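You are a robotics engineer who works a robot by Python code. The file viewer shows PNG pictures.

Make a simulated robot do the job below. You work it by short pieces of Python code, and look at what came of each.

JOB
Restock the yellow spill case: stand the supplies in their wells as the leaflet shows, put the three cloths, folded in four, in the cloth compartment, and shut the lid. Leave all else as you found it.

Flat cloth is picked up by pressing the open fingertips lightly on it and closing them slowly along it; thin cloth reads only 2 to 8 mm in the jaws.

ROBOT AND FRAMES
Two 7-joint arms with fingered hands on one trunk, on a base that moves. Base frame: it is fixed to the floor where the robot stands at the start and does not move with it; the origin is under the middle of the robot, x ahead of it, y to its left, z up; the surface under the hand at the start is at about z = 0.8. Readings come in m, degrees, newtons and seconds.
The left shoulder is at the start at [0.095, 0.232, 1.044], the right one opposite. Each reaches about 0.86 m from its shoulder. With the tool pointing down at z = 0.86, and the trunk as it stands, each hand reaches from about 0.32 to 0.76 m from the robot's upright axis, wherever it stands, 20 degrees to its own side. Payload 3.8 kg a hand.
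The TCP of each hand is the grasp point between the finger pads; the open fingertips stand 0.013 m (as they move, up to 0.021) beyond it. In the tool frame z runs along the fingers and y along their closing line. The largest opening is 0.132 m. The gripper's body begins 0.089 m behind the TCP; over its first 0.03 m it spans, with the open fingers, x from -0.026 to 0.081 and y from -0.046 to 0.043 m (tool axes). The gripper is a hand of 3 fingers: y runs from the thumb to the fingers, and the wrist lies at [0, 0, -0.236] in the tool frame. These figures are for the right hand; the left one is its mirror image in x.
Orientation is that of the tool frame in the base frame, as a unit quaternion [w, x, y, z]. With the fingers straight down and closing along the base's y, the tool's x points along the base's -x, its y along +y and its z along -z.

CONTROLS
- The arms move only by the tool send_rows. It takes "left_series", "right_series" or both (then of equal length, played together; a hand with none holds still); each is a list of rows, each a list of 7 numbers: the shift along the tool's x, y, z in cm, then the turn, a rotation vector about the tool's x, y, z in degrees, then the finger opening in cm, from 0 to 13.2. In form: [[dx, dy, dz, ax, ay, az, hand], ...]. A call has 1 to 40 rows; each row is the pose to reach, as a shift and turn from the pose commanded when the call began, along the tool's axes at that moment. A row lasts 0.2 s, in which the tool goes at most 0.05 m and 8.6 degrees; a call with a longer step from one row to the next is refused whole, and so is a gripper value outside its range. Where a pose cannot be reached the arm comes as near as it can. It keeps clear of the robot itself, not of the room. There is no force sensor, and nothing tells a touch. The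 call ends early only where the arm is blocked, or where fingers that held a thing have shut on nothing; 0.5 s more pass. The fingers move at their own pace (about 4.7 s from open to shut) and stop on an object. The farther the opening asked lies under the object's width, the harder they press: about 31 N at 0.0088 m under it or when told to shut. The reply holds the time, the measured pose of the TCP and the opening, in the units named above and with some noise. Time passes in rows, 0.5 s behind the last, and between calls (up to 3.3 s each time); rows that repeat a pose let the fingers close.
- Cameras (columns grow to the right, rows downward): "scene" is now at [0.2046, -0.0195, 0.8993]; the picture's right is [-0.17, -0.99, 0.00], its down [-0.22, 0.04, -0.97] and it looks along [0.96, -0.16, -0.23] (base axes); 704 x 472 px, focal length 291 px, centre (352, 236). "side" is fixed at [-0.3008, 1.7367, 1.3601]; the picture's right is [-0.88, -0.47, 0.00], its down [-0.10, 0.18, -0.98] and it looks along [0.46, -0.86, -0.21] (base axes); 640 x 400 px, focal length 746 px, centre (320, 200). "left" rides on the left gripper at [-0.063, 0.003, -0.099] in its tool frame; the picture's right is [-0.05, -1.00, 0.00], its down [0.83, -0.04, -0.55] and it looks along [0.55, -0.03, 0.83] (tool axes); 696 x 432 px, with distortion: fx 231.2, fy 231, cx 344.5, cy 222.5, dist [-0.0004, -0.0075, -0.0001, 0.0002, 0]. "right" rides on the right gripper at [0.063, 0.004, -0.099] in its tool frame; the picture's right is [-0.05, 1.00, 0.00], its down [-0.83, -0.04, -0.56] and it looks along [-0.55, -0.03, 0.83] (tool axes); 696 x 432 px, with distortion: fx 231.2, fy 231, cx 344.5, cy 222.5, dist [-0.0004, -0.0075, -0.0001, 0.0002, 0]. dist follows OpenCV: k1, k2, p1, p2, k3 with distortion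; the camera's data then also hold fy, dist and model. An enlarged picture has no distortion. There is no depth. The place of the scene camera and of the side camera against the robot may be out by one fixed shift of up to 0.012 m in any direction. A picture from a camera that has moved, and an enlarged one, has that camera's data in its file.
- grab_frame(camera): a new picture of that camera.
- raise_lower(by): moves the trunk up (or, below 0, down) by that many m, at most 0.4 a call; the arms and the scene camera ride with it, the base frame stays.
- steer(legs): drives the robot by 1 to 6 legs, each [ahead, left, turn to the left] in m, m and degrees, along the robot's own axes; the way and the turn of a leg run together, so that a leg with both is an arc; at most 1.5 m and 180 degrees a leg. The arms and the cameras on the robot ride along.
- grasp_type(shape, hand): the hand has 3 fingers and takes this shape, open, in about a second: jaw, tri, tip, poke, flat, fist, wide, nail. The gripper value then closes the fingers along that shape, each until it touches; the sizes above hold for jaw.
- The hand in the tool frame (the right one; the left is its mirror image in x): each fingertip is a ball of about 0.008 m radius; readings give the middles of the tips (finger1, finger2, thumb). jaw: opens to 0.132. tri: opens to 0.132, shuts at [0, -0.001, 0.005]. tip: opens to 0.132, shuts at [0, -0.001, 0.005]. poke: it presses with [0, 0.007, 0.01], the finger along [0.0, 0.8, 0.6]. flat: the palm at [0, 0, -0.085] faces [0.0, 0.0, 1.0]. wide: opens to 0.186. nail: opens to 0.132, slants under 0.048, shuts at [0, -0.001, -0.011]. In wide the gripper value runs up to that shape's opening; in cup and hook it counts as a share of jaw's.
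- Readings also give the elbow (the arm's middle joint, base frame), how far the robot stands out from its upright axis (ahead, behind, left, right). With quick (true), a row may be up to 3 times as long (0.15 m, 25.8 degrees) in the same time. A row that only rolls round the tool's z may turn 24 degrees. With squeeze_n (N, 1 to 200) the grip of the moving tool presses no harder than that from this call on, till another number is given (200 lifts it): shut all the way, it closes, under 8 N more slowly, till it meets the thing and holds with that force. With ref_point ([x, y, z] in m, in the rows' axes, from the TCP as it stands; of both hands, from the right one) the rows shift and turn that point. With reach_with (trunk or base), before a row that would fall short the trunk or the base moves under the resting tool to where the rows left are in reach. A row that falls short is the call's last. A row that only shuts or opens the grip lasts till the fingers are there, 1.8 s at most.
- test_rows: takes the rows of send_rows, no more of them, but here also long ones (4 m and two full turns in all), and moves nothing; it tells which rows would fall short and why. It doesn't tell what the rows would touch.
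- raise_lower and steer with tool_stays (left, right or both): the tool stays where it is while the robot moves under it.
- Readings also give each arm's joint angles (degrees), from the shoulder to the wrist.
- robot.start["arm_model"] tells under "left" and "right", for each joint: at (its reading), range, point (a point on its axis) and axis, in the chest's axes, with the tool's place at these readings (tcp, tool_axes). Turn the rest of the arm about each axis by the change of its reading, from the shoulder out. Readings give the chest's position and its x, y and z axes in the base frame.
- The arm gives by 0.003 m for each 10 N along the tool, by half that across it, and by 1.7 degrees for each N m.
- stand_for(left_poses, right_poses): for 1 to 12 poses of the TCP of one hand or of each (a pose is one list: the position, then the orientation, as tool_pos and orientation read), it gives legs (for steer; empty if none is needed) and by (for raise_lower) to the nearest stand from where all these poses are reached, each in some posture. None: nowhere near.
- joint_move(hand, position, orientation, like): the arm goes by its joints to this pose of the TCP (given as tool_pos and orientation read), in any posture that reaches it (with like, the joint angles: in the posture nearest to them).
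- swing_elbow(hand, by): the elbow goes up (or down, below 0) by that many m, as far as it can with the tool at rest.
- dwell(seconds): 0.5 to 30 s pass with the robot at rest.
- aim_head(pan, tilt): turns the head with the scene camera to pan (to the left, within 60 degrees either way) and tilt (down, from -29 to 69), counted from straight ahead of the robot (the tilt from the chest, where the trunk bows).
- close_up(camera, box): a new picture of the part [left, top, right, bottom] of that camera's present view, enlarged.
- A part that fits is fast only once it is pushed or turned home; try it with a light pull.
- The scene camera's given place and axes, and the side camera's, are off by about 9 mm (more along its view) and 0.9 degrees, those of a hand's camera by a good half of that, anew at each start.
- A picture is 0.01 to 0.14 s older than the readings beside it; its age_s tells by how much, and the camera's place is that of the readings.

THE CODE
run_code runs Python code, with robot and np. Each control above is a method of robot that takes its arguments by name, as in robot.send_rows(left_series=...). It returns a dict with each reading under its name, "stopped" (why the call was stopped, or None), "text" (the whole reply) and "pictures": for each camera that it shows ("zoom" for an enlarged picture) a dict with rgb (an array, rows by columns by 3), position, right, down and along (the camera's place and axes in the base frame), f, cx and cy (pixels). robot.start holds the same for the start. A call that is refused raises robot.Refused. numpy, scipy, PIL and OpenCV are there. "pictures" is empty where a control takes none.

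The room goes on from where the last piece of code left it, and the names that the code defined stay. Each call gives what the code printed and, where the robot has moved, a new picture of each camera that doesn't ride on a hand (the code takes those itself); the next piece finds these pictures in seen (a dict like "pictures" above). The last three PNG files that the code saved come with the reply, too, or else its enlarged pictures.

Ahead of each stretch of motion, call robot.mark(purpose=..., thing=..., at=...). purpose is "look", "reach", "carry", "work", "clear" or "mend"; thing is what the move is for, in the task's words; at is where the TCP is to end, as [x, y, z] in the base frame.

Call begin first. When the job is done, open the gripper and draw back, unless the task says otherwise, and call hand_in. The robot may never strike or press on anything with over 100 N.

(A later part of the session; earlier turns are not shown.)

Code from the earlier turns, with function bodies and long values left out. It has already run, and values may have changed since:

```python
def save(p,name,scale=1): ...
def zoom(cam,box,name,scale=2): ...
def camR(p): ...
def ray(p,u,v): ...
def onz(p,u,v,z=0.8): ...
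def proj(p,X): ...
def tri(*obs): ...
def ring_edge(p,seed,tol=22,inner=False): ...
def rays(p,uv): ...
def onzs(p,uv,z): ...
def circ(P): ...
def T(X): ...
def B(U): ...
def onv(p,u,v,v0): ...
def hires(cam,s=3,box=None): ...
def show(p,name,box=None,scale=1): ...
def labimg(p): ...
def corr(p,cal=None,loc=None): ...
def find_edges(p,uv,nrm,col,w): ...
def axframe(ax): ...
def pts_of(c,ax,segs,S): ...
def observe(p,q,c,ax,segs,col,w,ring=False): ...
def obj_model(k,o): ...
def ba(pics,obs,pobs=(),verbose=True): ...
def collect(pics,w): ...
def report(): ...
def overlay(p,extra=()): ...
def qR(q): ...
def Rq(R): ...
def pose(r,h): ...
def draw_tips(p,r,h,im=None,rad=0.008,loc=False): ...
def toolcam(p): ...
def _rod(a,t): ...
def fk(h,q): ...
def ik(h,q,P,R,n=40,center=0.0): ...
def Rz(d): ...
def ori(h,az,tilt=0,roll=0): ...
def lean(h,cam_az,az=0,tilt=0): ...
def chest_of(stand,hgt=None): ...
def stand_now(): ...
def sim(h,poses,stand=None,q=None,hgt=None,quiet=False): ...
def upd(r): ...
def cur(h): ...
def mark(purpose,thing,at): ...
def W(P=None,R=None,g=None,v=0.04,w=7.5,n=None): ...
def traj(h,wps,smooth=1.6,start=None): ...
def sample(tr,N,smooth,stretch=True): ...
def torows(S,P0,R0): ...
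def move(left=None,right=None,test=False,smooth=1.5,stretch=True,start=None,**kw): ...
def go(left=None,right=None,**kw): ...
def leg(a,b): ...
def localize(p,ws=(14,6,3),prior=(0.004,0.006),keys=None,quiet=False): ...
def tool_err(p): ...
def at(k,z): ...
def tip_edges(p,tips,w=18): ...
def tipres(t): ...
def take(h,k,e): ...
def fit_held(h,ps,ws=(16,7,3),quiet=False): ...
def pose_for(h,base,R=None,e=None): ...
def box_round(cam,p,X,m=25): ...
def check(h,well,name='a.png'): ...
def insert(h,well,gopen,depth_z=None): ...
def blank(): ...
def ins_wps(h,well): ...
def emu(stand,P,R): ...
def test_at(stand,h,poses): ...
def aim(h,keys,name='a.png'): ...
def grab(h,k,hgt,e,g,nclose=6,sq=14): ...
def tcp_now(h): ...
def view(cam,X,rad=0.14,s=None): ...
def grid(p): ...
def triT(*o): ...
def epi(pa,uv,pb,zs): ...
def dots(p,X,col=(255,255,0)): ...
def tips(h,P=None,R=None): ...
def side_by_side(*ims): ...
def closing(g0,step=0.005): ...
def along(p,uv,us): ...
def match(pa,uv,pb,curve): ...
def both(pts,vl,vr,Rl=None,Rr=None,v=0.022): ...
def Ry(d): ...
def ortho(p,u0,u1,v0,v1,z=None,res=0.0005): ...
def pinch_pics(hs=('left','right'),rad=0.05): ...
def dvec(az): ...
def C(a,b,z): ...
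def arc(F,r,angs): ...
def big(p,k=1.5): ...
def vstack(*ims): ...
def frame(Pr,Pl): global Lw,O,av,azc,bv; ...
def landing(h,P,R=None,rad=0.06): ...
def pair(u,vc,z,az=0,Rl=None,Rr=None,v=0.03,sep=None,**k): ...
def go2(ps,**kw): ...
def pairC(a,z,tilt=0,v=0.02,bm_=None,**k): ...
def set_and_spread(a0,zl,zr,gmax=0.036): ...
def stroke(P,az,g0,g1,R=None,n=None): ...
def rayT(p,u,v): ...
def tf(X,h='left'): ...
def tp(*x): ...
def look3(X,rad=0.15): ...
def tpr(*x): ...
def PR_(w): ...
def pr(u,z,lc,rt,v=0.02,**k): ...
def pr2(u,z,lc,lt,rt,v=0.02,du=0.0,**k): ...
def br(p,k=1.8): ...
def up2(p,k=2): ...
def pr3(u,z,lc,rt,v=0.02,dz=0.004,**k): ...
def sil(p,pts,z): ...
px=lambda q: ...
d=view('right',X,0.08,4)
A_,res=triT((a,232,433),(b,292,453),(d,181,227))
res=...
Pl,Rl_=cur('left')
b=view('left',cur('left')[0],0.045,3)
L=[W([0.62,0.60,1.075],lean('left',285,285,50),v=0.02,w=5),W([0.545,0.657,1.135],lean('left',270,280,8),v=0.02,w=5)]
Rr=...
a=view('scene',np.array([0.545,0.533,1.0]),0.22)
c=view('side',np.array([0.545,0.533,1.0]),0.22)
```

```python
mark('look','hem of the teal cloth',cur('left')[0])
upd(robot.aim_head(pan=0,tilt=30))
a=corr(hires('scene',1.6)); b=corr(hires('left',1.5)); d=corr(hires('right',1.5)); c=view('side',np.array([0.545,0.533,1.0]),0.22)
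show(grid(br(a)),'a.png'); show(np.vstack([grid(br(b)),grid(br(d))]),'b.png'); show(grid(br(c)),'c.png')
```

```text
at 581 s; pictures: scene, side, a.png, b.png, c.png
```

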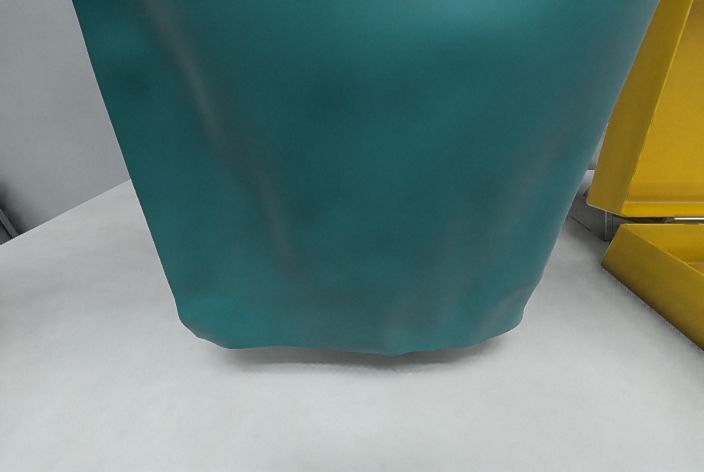

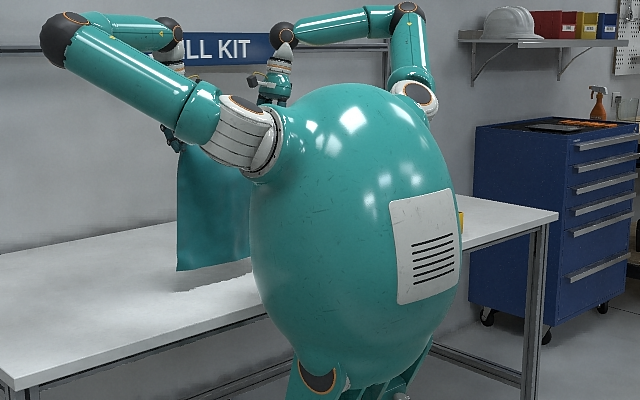

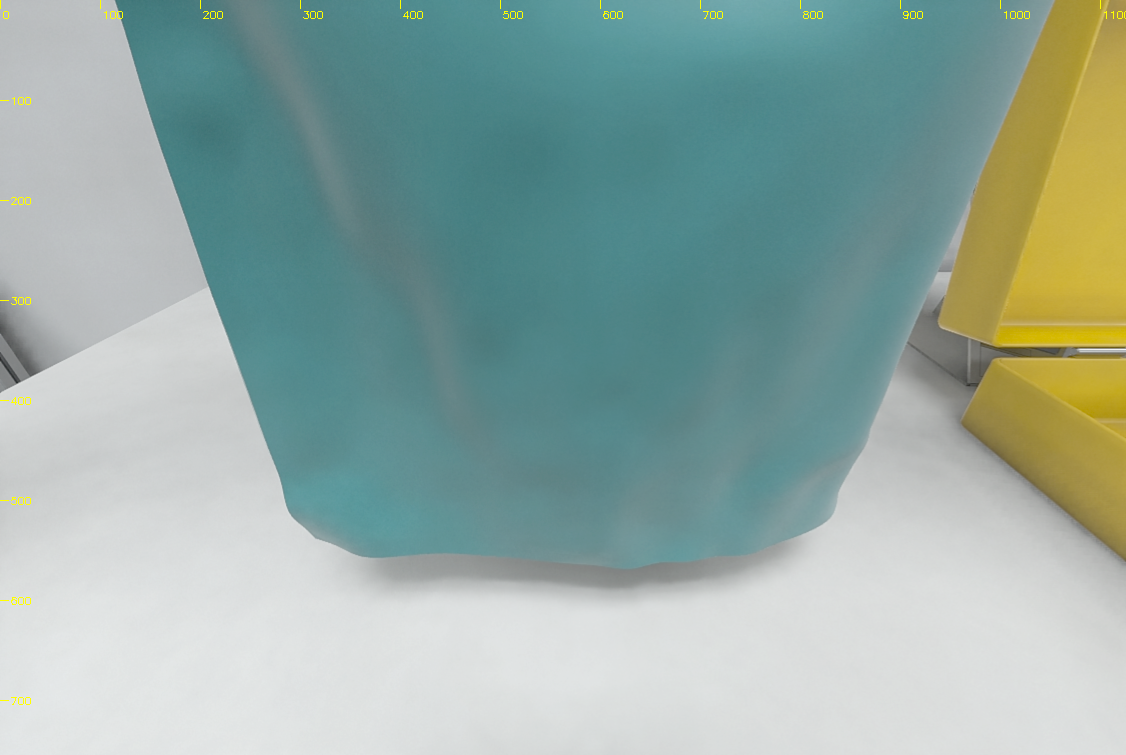

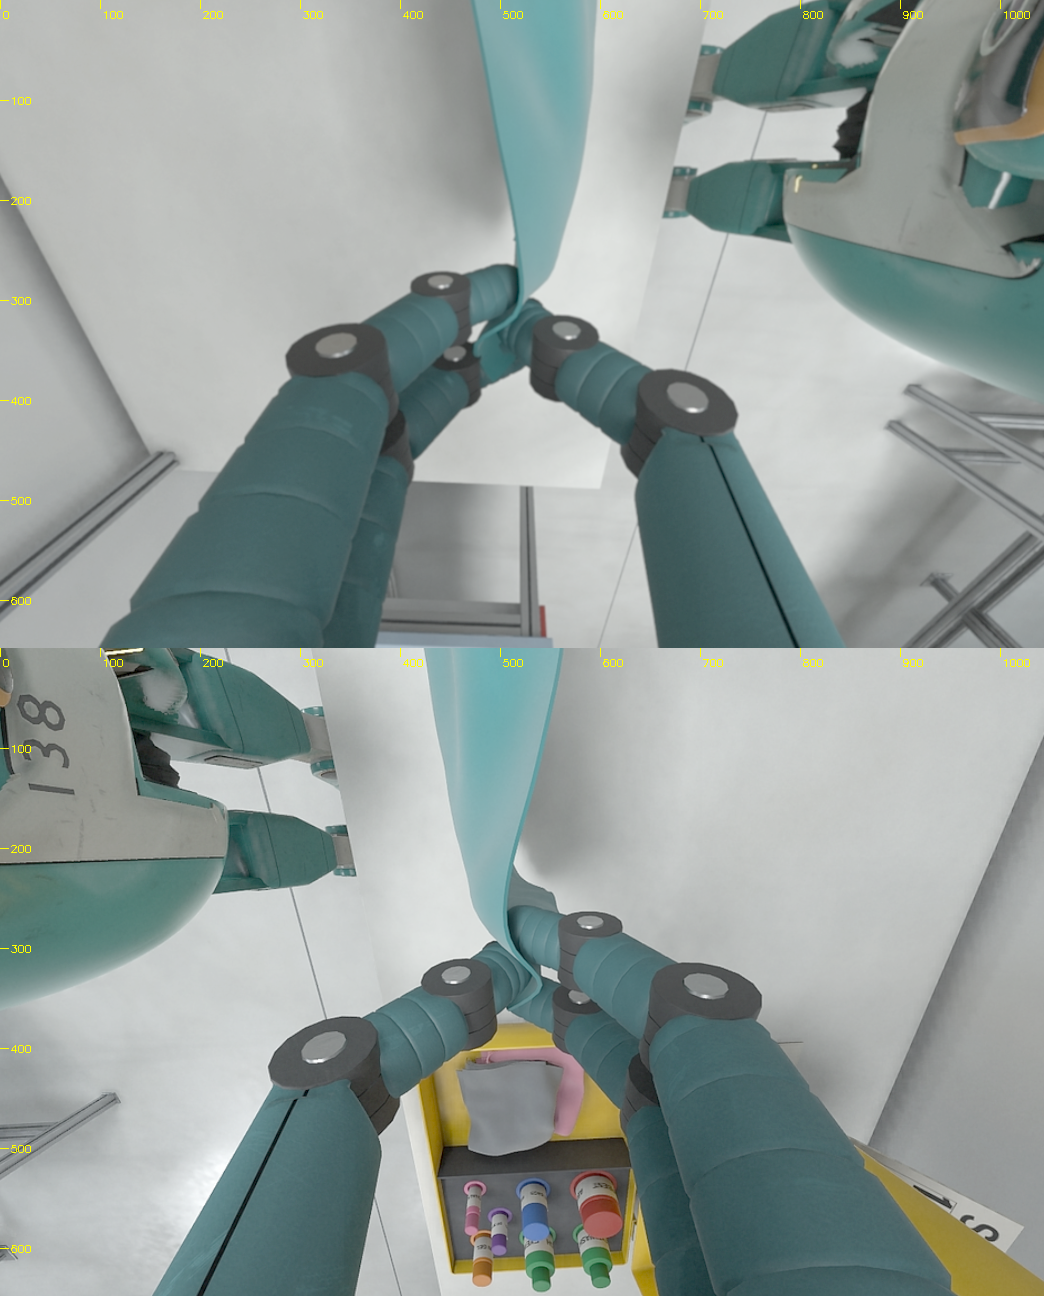

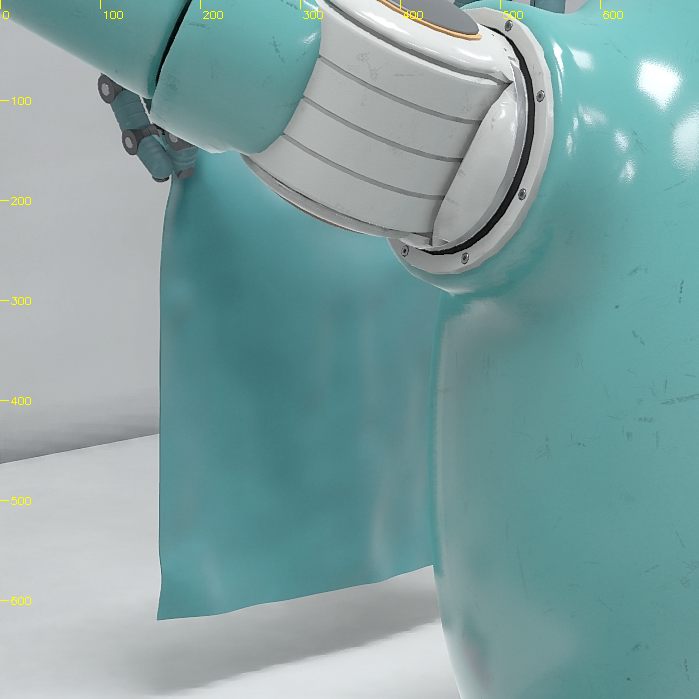

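```python
print(triT((c,157,619),(a,290,513)))
print(match(a,(370,557),c,[(157,619),(215,614),(260,603),(380,582),(432,565)]))
print(match(a,(500,556),c,[(157,619),(215,614),(260,603),(380,582),(432,565)]))
print(match(a,(630,568),c,[(157,619),(215,614),(260,603),(380,582),(432,565)]))
print(match(d,(557,250),a,[(800,535),(835,512),(840,490),(868,440)]))
vl,vr=0.662,0.404
def pair(u,z,tl=0,az=0,**k):
    # both hands side by side; tl = lean of the fingers toward az
    def Rh(h,cam,side):
        zt_=np.array([0,0,-1.])+np.tan(np.radians(tl))*np.array([np.cos(np.radians(az)),np.sin(np.radians(az)),0])+np.tan(np.radians(10))*np.array([0,side,0])
        zt_/=np.linalg.norm(zt_); return lean(h,cam,np.degrees(np.arctan2(zt_[1],zt_[0])),np.degrees(np.arccos(-zt_[2])))
    return W([u,vl,z],Rh('left',272,-1),**k),W([u,vr,z],Rh('right',86,1),**k)
pts=[pair(0.53,1.108,0,v=0.012),pair(0.542,1.085,0,v=0.012),pair(0.607,1.045,5,v=0.016),pair(0.77,0.90,15,v=0.022)]
sim('left',[PR_(p[0]) for p in pts]); sim('right',[PR_(p[1]) for p in pts])
```

```text
(array([0.5456, 0.6883, 0.8639]), [0.0076, 0.0076])
(array([0.5357, 0.6498, 0.8542]), [0.0003, 0.0003])
(array([0.5369, 0.586 , 0.8518]), [0.0003, 0.0003])
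(array([0.5313, 0.5222, 0.8494]), [0.0001, 0.0001])
(array([0.607 , 0.38  , 0.7935]), [0.0001, 0.0001])
[0.53  0.662 1.108] err 0.000/0.000 [ 116.   68.  -82.  117.  -61.   78. -106.] elbow [0.42 0.98 1.34]
[0.542 0.662 1.085] err 0.000/0.000 [ 112.   67.  -82.  117.  -64.   77. -106.] elbow [0.43 0.98 1.33]
[0.607 0.662 1.045] err 0.000/0.000 [ 106.   62.  -83.  109.  -74.   73. -110.] elbow [0.45 0.97 1.3 ]
[0.77  0.662 0.9  ] err 0.000/0.000 [  91.   44.  -86.   75.  -91.   59. -127.] elbow [0.5  0.9  1.19]
[0.53  0.404 1.108] err 0.000/0.000 [127.  75. -98. 119. 124. -73.  67.] elbow [0.38 0.11 1.37]
[0.542 0.404 1.085] err 0.000/0.000 [118.  74. -92. 118. 119. -74.  68.] elbow [0.39 0.11 1.34]
[0.607 0.404 1.045] err 0.000/0.000 [107.  69. -86. 111. 108. -72.  66.] elbow [0.42 0.11 1.3 ]
[0.77  0.404 0.9  ] err 0.000/0.000 [ 86.  49. -80.  77.  87. -62.  51.] elbow [0.49 0.17 1.18]
at 581 s; pictures: none, as the robot has not moved
```

```python
pts=[pair(0.525,1.110,0,v=0.010),pair(0.542,1.087,0,v=0.012),pair(0.575,1.066,3,v=0.015),pair(0.615,1.042,5,v=0.016),pair(0.68,0.99,10,v=0.02)]
L=[p[0] for p in pts]; Rr=[p[1] for p in pts]
print(move(left=L,right=Rr,test=True))
mark('work','lay the teal cloth out for its first fold',[0.68,vl,0.99])
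r=go(left=L,right=Rr,smooth=1.0)
a=corr(hires('scene',2)); show(grid(br(a)),'a.png'); show(ortho(br(a),0.42,0.80,0.33,0.74),'b.png')
```

```text
17 rows: every row is in reach
True
left 17 rows, at [0.6811 0.6626 0.9902] off mm [1.1 0.6 0.2] deg 0.6 open 0.0 [103.7, 55.8, -90.9, 97.4, -81.0, 63.8, -116.1]
right 17 rows, at [0.6788 0.4037 0.9907] off mm [-1.2 -0.3  0.7] deg 0.2 open 0.0 [119.0, 59.1, -115.2, 99.3, 113.1, -50.0, 56.3]
at 589 s; pictures: scene, side, a.png, b.png
```

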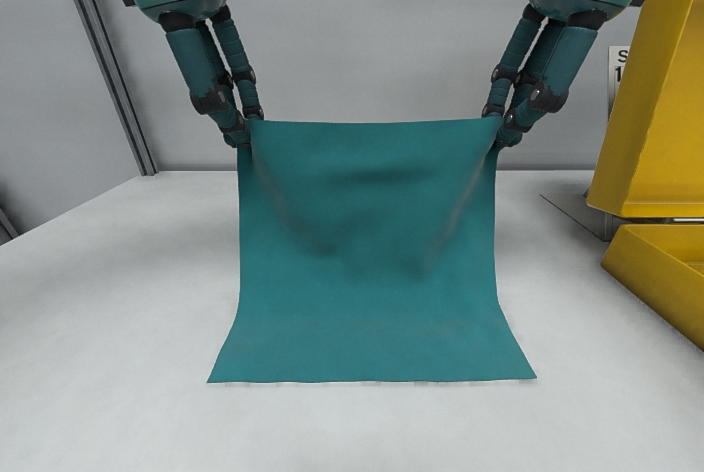

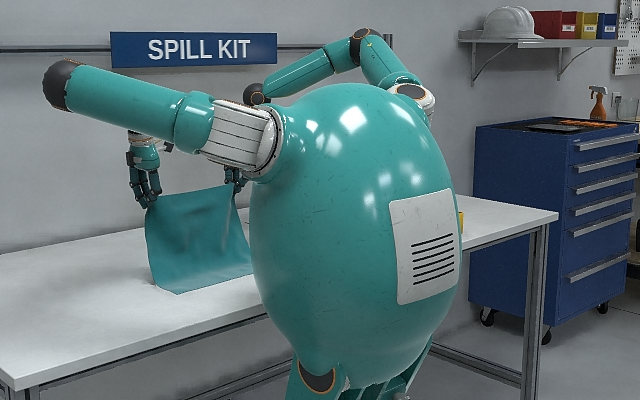

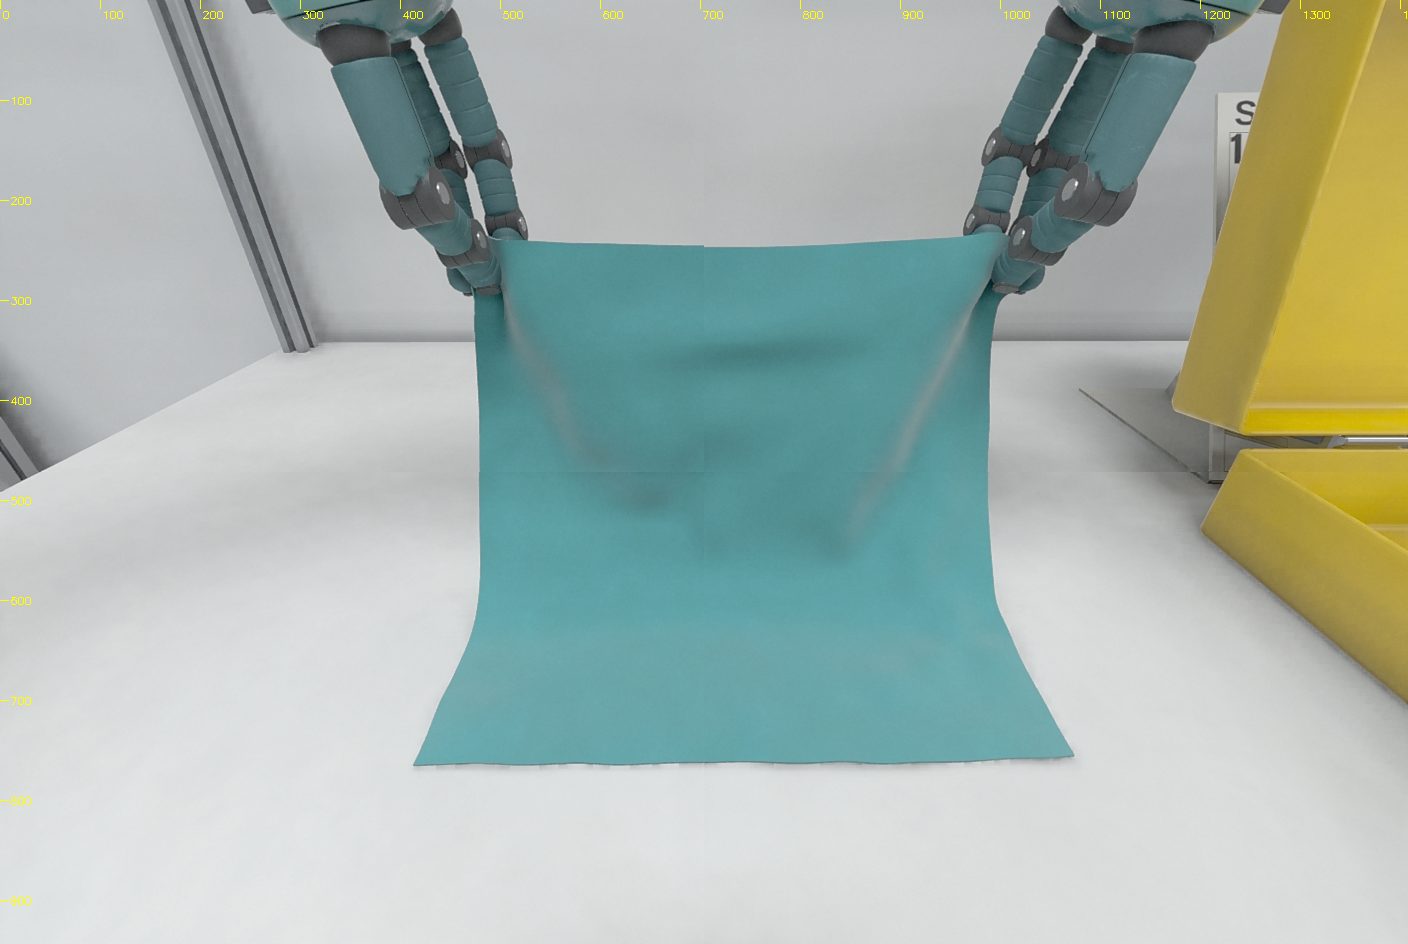

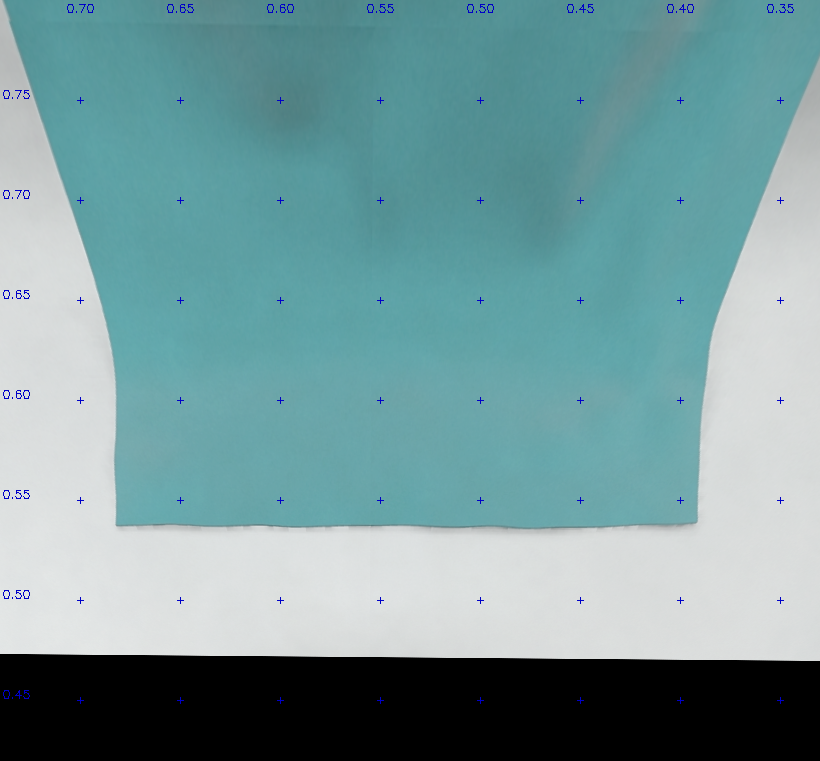

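```python
vl,vr=0.6635,0.4065
hem=0.537
pts=[pair(0.735,0.94,12,v=0.022),pair(0.762,0.905,15,v=0.018),pair(0.735,0.912,20,v=0.016),pair(hem+0.155,0.919,27,v=0.018),pair(hem+0.105,0.901,35,v=0.018),pair(hem+0.065,0.869,41,v=0.016),pair(hem+0.045,0.842,44,v=0.011)]
L=[p[0] for p in pts]; Rr=[p[1] for p in pts]
print(move(left=L,right=Rr,test=True)); sim('left',[PR_(w) for w in L[-2:]]); sim('right',[PR_(w) for w in Rr[-2:]])
mark('work','fold the teal cloth in half',[hem+0.045,vl,0.842])
r=go(left=L,right=Rr,smooth=0.8)
a=corr(hires('scene',2)); show(grid(br(a)),'a.png'); show(ortho(br(a),0.46,0.80,0.33,0.74),'b.png')
c=view('side',np.array([0.6,0.6,0.83]),0.13); show(side_by_side(grid(br(c)),pinch_pics(rad=0.07)),'c.png')
```

```text
21 rows: left hand would fall short: row 21 (row 21: joint 5 at its end (1 is at the shoulder); short by 0.005 m and 1.0 degrees; another posture of the arm reaches the last pose; with reach_with the robot looks for a place from which the rows are in reach)
False
[0.602  0.6635 0.869 ] err 0.000/0.000 [  81.   54.  -97.  131. -157.   73.  -65.] elbow [0.46 0.97 1.16]
[0.582  0.6635 0.842 ] err 0.071/0.071 [  97.   51. -119.  132. -162.   76.  -46.] elbow [0.48 0.94 1.22]
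[0.602  0.4065 0.869 ] err 0.000/0.000 [ 80.  62. -98. 134.  20. -68. 116.] elbow [0.44 0.11 1.17]
[0.582  0.4065 0.842 ] err 0.000/0.000 [ 68.  60. -94. 134.   9. -74. 114.] elbow [0.42 0.1  1.12]
21 rows: left hand would fall short: row 20, 21 (row 20: joint 5 at its end (1 is at the shoulder); short by 0.003 m and 0.0 degrees; another posture of the arm reaches the last pose; with reach_with the robot looks for a place from which the rows are in reach)
Traceback (most recent call last):
  File "code233", line 7, in <module>
    r=go(left=L,right=Rr,smooth=0.8)
RuntimeError: out of reach, not moved
at 593 s; pictures: scene, side
```

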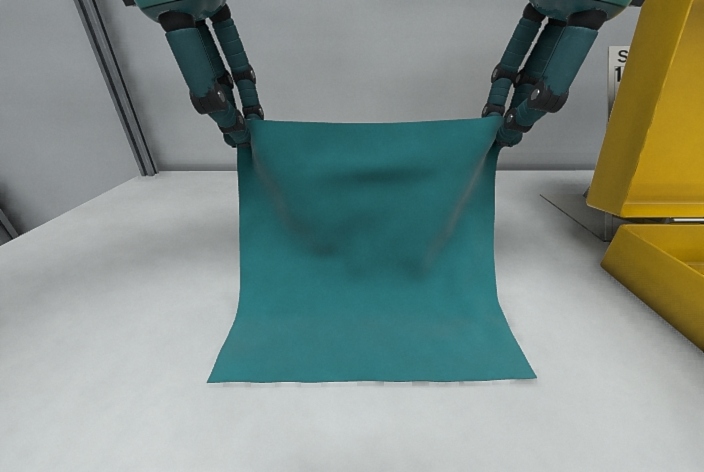

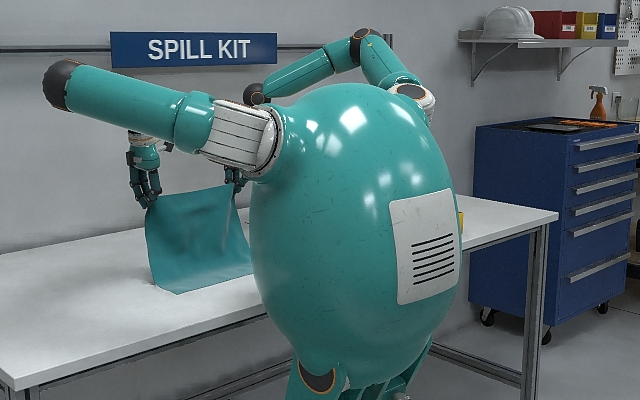

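```python
def Rh(h,cam,side,tl,az=0):
    zt_=np.array([0,0,-1.])+np.tan(np.radians(tl))*np.array([np.cos(np.radians(az)),np.sin(np.radians(az)),0])+np.tan(np.radians(side))*np.array([0,1,0])
    zt_/=np.linalg.norm(zt_); return lean(h,cam,np.degrees(np.arctan2(zt_[1],zt_[0])),np.degrees(np.arccos(-zt_[2])))
def pair(u,z,tl=0,sl=10,sr=10,**k):
    return W([u,vl,z],Rh('left',272,-sl,tl),**k),W([u,vr,z],Rh('right',86,sr,tl),**k)
for s_,te in [(18,44),(25,44),(18,40),(25,40)]:
    pts=[pair(0.735,0.94,12,v=0.022),pair(0.762,0.905,15,v=0.018),pair(0.735,0.912,20,12,v=0.016),pair(hem+0.155,0.919,27,14,v=0.018),pair(hem+0.105,0.901,35,(14+s_)/2,v=0.018),pair(hem+0.065,0.869,te-3,s_,v=0.016),pair(hem+0.045,0.842,te,s_,v=0.011),pair(hem+0.03,0.836,te,s_,v=0.011)]
    L=[p[0] for p in pts]; Rr=[p[1] for p in pts]
    print(s_,te,move(left=L,right=Rr,test=True)); sim('left',[PR_(w) for w in L[-3:]]); print(np.round(PR_(L[-1])[1],2))
```

```text
23 rows: left hand would fall short: row 20, 21, 22, 23 (row 20: joint 5 at its end (1 is at the shoulder); short by 0.009 m and 1.0 degrees; another posture of the arm reaches the last pose; with reach_with the robot looks for a place from which the rows are in reach)
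18 44 False
[0.602  0.6635 0.869 ] err 0.000/0.000 [  73.   59.  -89.  132. -160.   65.  -69.] elbow [0.43 1.   1.14]
[0.582  0.6635 0.842 ] err 0.065/0.065 [  53.   63.  -74.  133. -162.   70.  -79.] elbow [0.37 1.04 1.09]
[0.567  0.6635 0.836 ] err 0.040/0.040 [  52.   61.  -74.  135. -162.   70.  -81.] elbow [0.38 1.03 1.07]
[[ 0.06  0.73  0.68]
 [ 0.97  0.12 -0.23]
 [-0.25  0.67 -0.7 ]]
23 rows: left hand would fall short: row 21, 22, 23 (row 21: joint 5 at its end (1 is at the shoulder); short by 0.008 m and 1.0 degrees; another posture of the arm reaches the last pose; with reach_with the robot looks for a place from which the rows are in reach)
25 44 False
[0.602  0.6635 0.869 ] err 0.000/0.000 [  64.   63.  -82.  131. -161.   57.  -74.] elbow [0.41 1.02 1.12]
[0.582  0.6635 0.842 ] err 0.046/0.046 [   8.   28.  -22.  131. -162.   74. -135.] elbow [0.2  0.94 0.89]
[0.567  0.6635 0.836 ] err 0.080/0.080 [   2.   30.  -21.  133. -162.   74. -135.] elbow [0.17 0.95 0.89]
[[ 0.1   0.75  0.66]
 [ 0.93  0.16 -0.32]
 [-0.34  0.65 -0.68]]
23 rows: left hand would fall short: row 22, 23 (row 22: joint 5 at its end (1 is at the shoulder); short by 0.004 m and 0.0 degrees; another posture of the arm reaches the last pose; with reach_with the robot looks for a place from which the rows are in reach)
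18 40 False
[0.602  0.6635 0.869 ] err 0.000/0.000 [  75.   60.  -89.  131. -153.   62.  -72.] elbow [0.43 1.   1.15]
[0.582  0.6635 0.842 ] err 0.011/0.011 [  48.   56.  -68.  132. -162.   71.  -87.] elbow [0.38 1.02 1.05]
[0.567  0.6635 0.836 ] err 0.062/0.062 [  45.   62.  -68.  134. -162.   71.  -83.] elbow [0.35 1.04 1.06]
[[ 0.06  0.78  0.62]
 [ 0.96  0.12 -0.24]
 [-0.26  0.61 -0.74]]
23 rows: every row is in reach
25 40 True
[0.602  0.6635 0.869 ] err 0.000/0.000 [  68.   64.  -83.  130. -154.   54.  -76.] elbow [0.41 1.02 1.14]
[0.582  0.6635 0.842 ] err 0.000/0.000 [  44.   58.  -64.  131. -162.   62.  -89.] elbow [0.36 1.03 1.04]
[0.567  0.6635 0.836 ] err 0.000/0.000 [  29.   50.  -49.  133. -162.   67. -103.] elbow [0.31 1.02 0.98]
[[ 0.09  0.79  0.61]
 [ 0.93  0.15 -0.34]
 [-0.36  0.59 -0.72]]
at 596 s; pictures: scene, side
```

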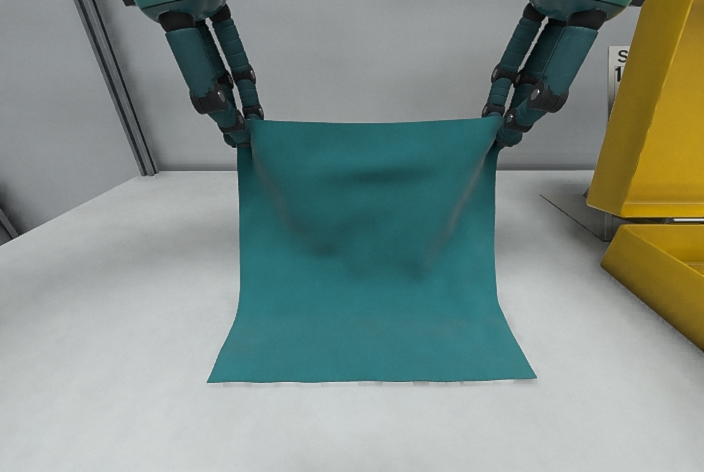

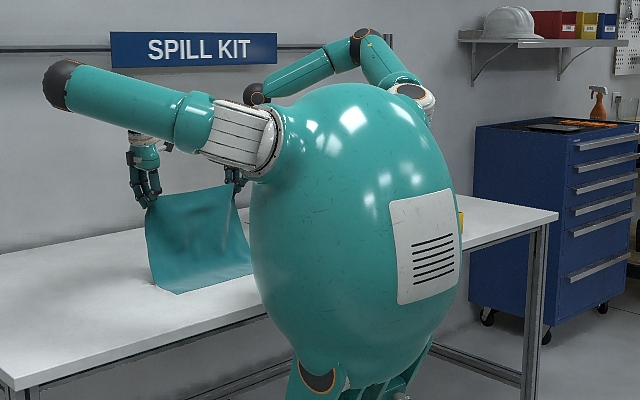

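```python
def pair(u,z,tl=0,sl=10,sr=10,tr=None,du=0,**k):
    return W([u,vl,z],Rh('left',272,-sl,tl),**k),W([u+du,vr,z],Rh('right',86,sr,tl if tr is None else tr),**k)
pts=[pair(0.735,0.94,12,v=0.022),pair(0.762,0.905,15,v=0.018),pair(0.735,0.912,20,12,v=0.016),pair(hem+0.155,0.919,26,15,v=0.018),pair(hem+0.105,0.901,32,19,tr=35,v=0.018),pair(hem+0.065,0.869,36,22,tr=40,v=0.016),pair(hem+0.045,0.842,37,22,tr=42,v=0.011)]
ex=pair(hem+0.03,0.836,37,22,tr=42)
L=[p[0] for p in pts]; Rr=[p[1] for p in pts]
assert move(left=L+[ex[0]],right=Rr+[ex[1]],test=True)
mark('work','fold the teal cloth in half',[hem+0.045,vl,0.842])
r=go(left=L,right=Rr,smooth=0.8)
a=corr(hires('scene',2)); show(grid(br(a)),'a.png'); show(ortho(br(a),0.46,0.80,0.33,0.74),'b.png')
c=view('side',np.array([0.6,0.6,0.83]),0.13); show(side_by_side(grid(br(c)),pinch_pics(rad=0.07)),'c.png')
```

```text
22 rows: every row is in reach
left 21 rows, at [0.5809 0.663  0.8429] off mm [-1.1 -0.5  0.9] deg 0.5 open 0.0 [73.8, 61.2, -95.3, 131.6, -161.7, 56.5, -65.1]
right 21 rows, at [0.5811 0.4068 0.8419] off mm [-0.9  0.3 -0.1] deg 0.7 open 0.0 [90.9, 55.7, -118.0, 134.2, 11.6, -67.8, 133.4]
at 604 s; pictures: scene, side, a.png, b.png, c.png
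```

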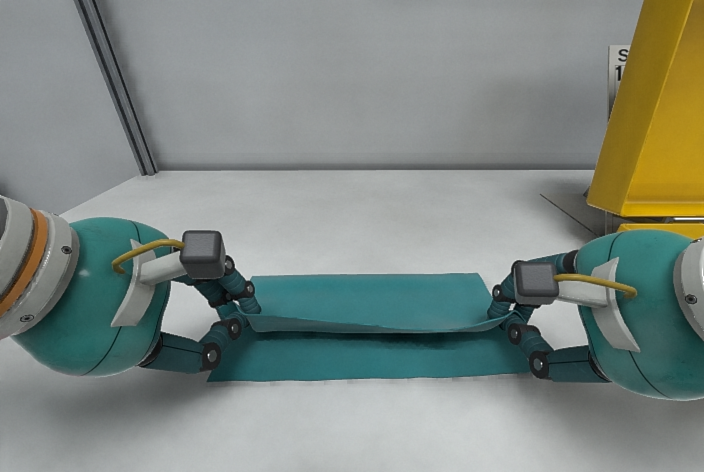

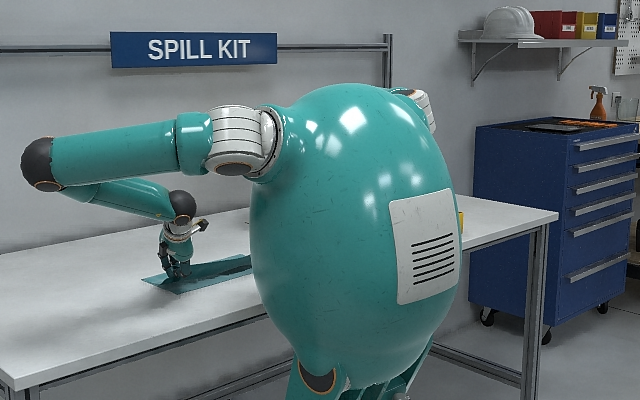

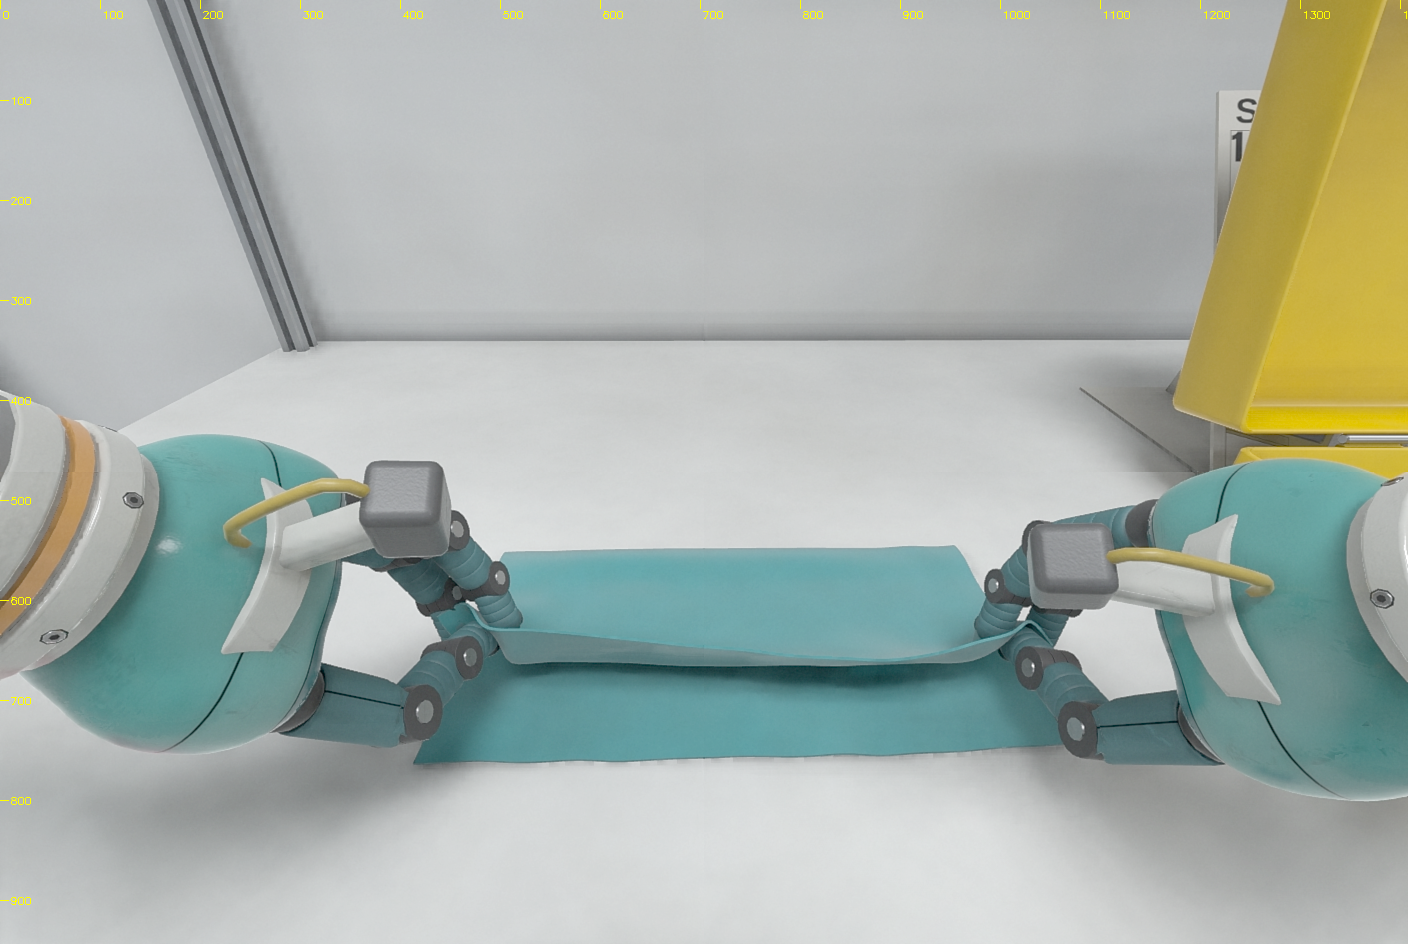

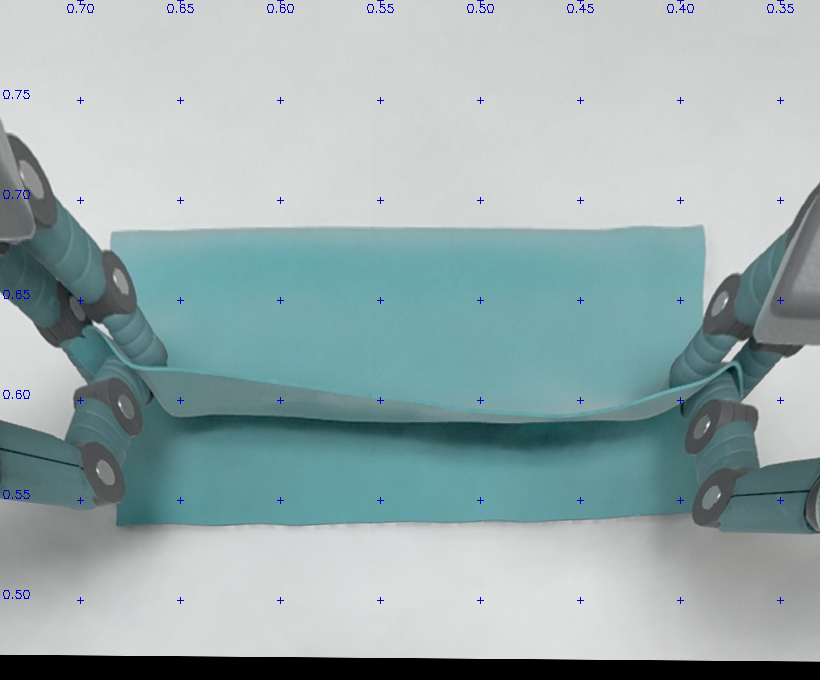

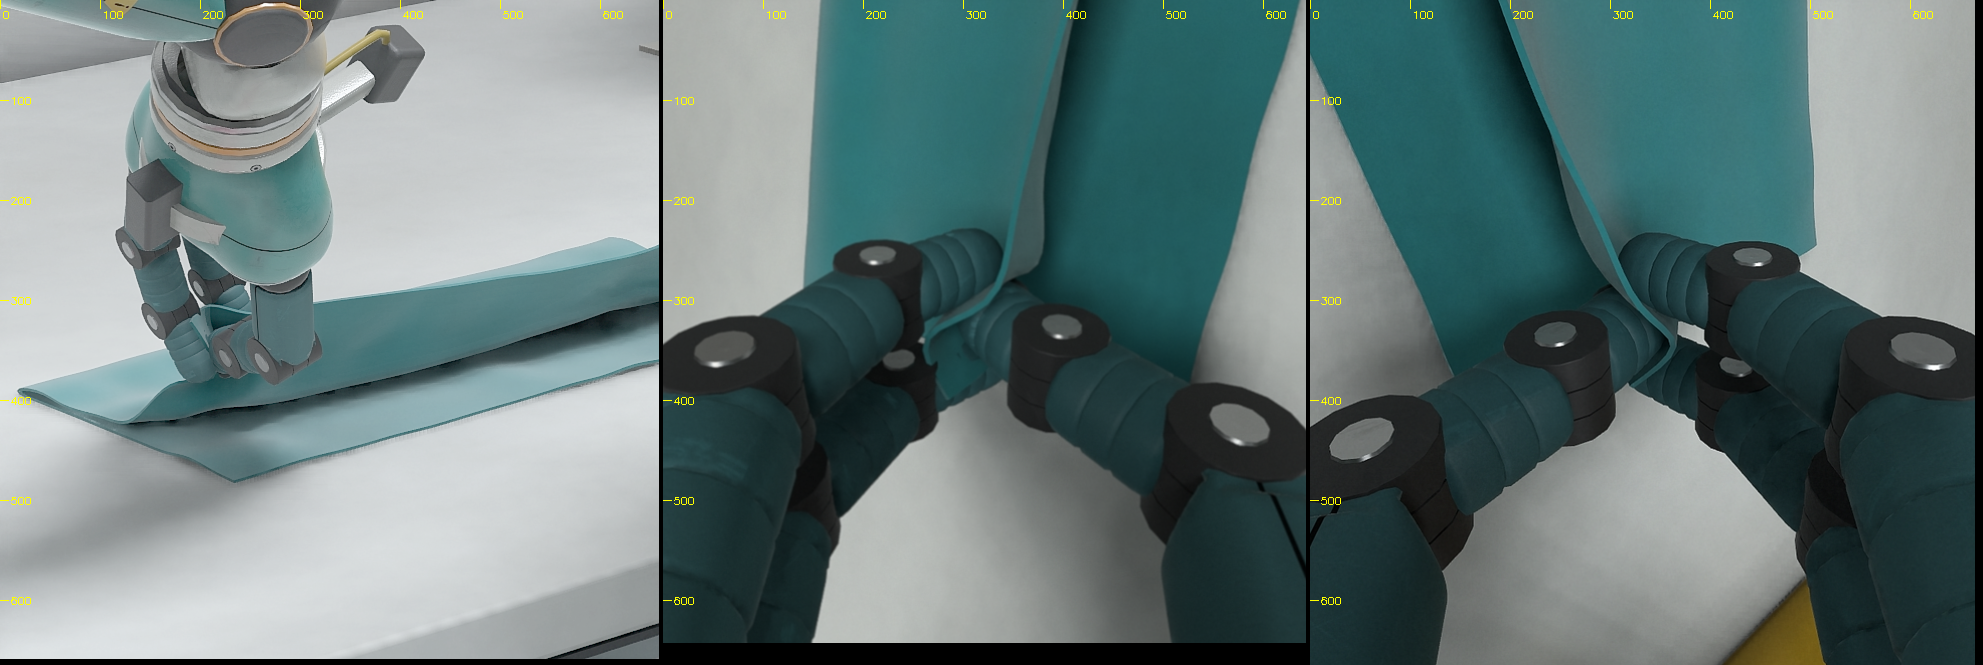

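```python
p1=pair(0.571,0.836,38,22,tr=43,du=0.001,v=0.006)
(Pl,Rl_),(Pr,Rr0)=PR_(p1[0]),PR_(p1[1])
L=[p1[0],W(g=0.024,n=1),W(Pl+[-0.002,0.02,0.0],Rl_,v=0.010),W(Pl+[0.0,0.05,0.004],Rl_,v=0.016),W(Pl+[0.01,0.075,0.06],Rh('left',272,-22,28),v=0.03)]
Rr=[p1[1],W(g=0.024,n=1),W(Pr+[-0.002,-0.02,0.0],Rr0,v=0.010),W(Pr+[0.0,-0.05,0.004],Rr0,v=0.016),W(Pr+[0.01,-0.06,0.06],Rh('right',100,8,30),v=0.03)]
assert move(left=L,right=Rr,test=True)
mark('clear','let go of the half-folded teal cloth',Pl+[0.01,0.075,0.06])
r=go(left=L,right=Rr,smooth=0.5)
a=corr(hires('scene',2)); show(grid(br(a)),'a.png'); show(ortho(br(a),0.46,0.80,0.33,0.74,z=0.809),'b.png')
c=view('side',np.array([0.6,0.6,0.83]),0.13); show(grid(br(c)),'c.png')
```

```text
11 rows: every row is in reach
left 10 rows, at [0.581  0.739  0.8957] off mm [-0.   0.5 -0.3] deg 0.2 open 0.0258 [70.9, 80.9, -81.1, 133.6, -129.9, 44.7, -92.8]
right 10 rows, at [0.582  0.3459 0.8963] off mm [-0.  -0.6  0.3] deg 0.4 open 0.0248 [110.3, 71.6, -126.6, 136.4, 35.0, -46.9, 103.2]
at 607 s; pictures: scene, side, a.png, b.png, c.png
```

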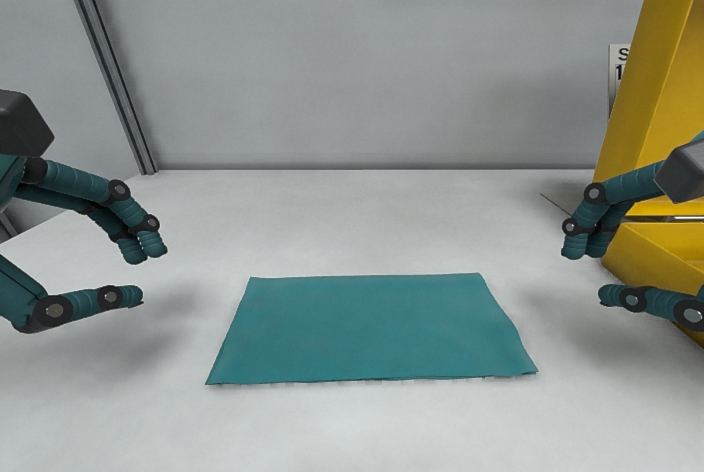

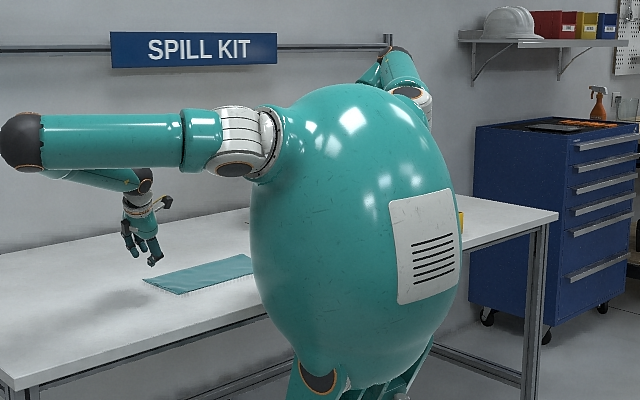

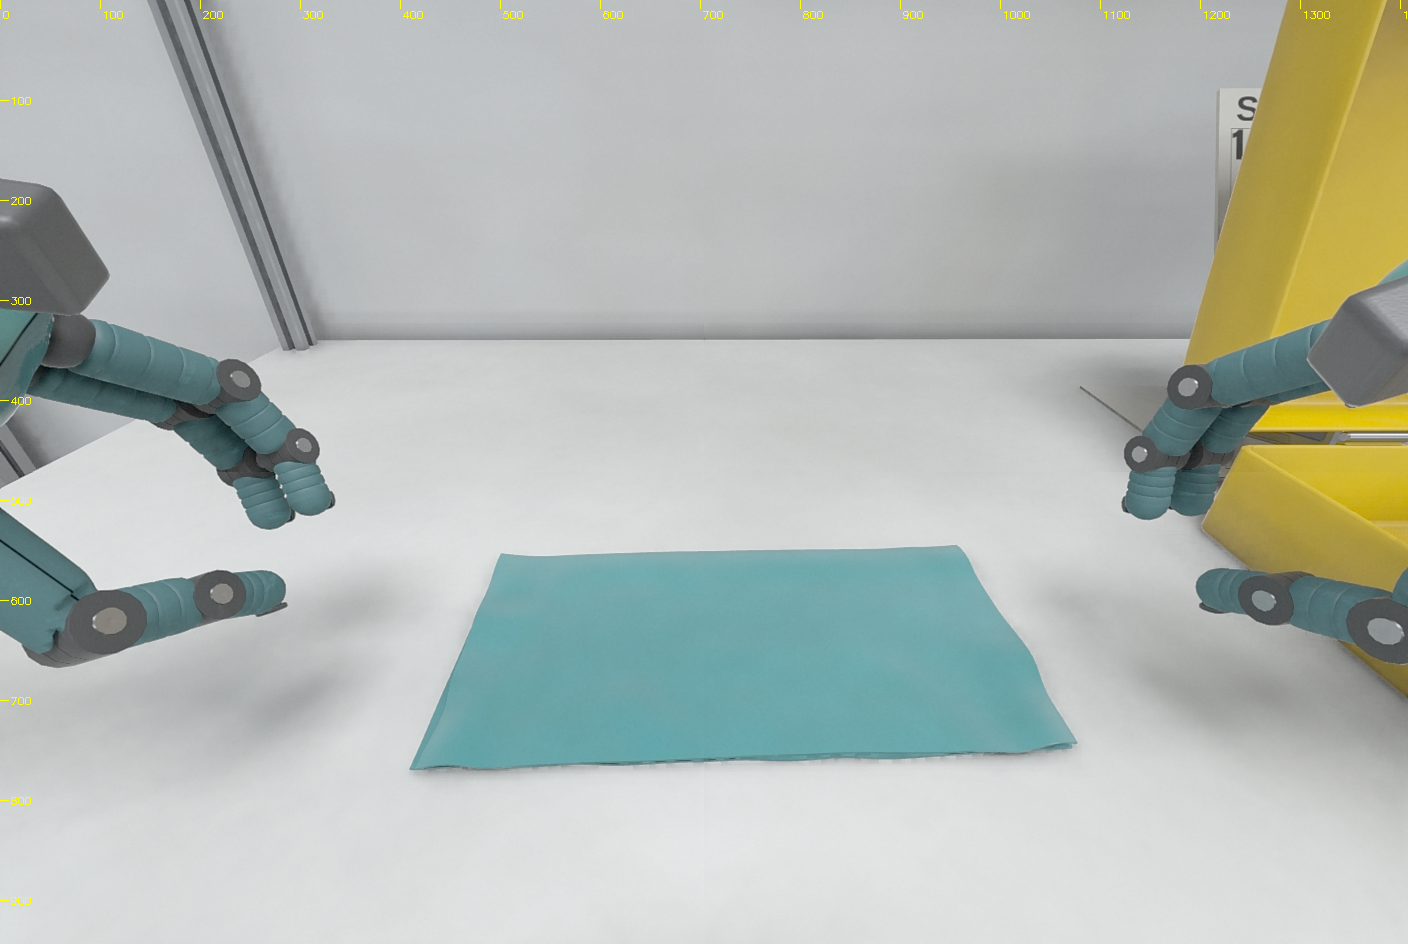

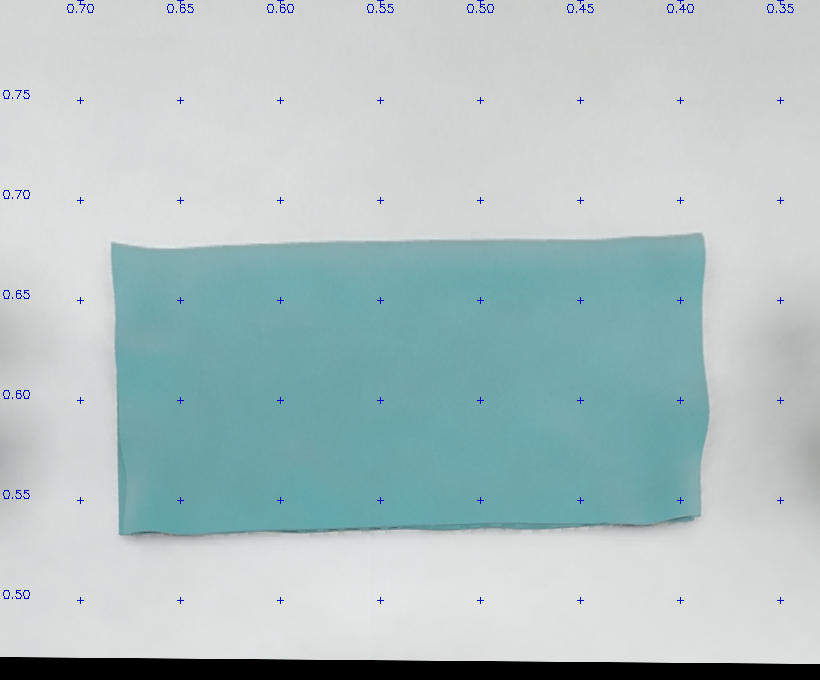

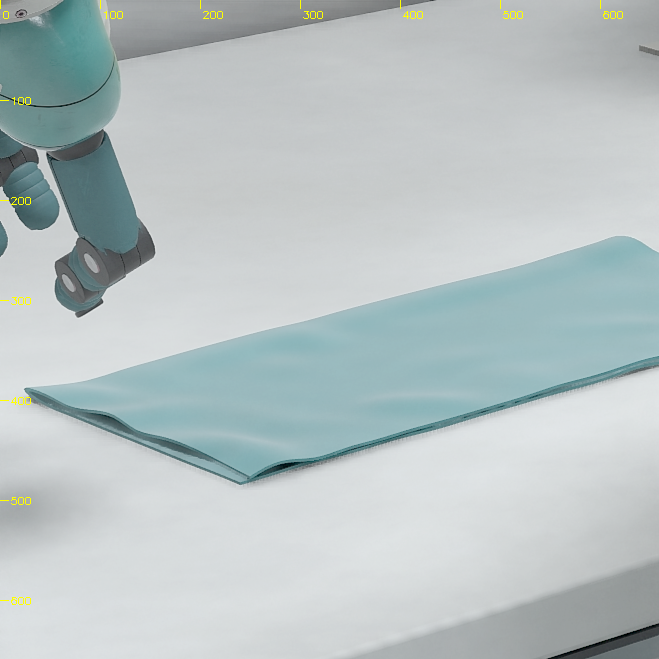

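```python
Rm=lean('right',181.5); Pm=np.array([0.616,0.539,0.815])
Rr=[W([0.60,0.45,0.905],lean('right',150,20,10),g=0.048,v=0.035),W(Pm+[0,0,0.035],Rm,g=0.048,v=0.028)]
print(move(right=Rr+[W(Pm,Rm,v=0.008)],test=True)); sim('right',[PR_(w) for w in Rr])
mark('reach','middle of the half-folded teal cloth',Pm)
r=go(right=Rr)
d=corr(hires('right',1.5)); show(ortho(br(d),0.50,0.72,0.35,0.72,z=0.809),'a.png'); print(tips('right'))
```

```text
18 rows: every row is in reach
True
[0.6   0.45  0.905] err 0.000/0.000 [ 99.  54. -95. 114.  82. -64.  23.] elbow [0.48 0.17 1.24]
[0.616 0.539 0.85 ] err 0.000/0.000 [ 93.  32. -90.  88.  89. -72. -16.] elbow [0.52 0.27 1.18]
right 14 rows, at [0.6146 0.5398 0.8481] off mm [-1.4  0.8 -1.9] deg 0.4 open 0.0483 [107.6, 28.3, -111.4, 87.4, 106.6, -55.4, -19.0]
[[0.6018 0.5711 0.8427]
 [0.6258 0.5716 0.8429]
 [0.6161 0.5075 0.8443]]
at 610 s; pictures: scene, side, a.png
```

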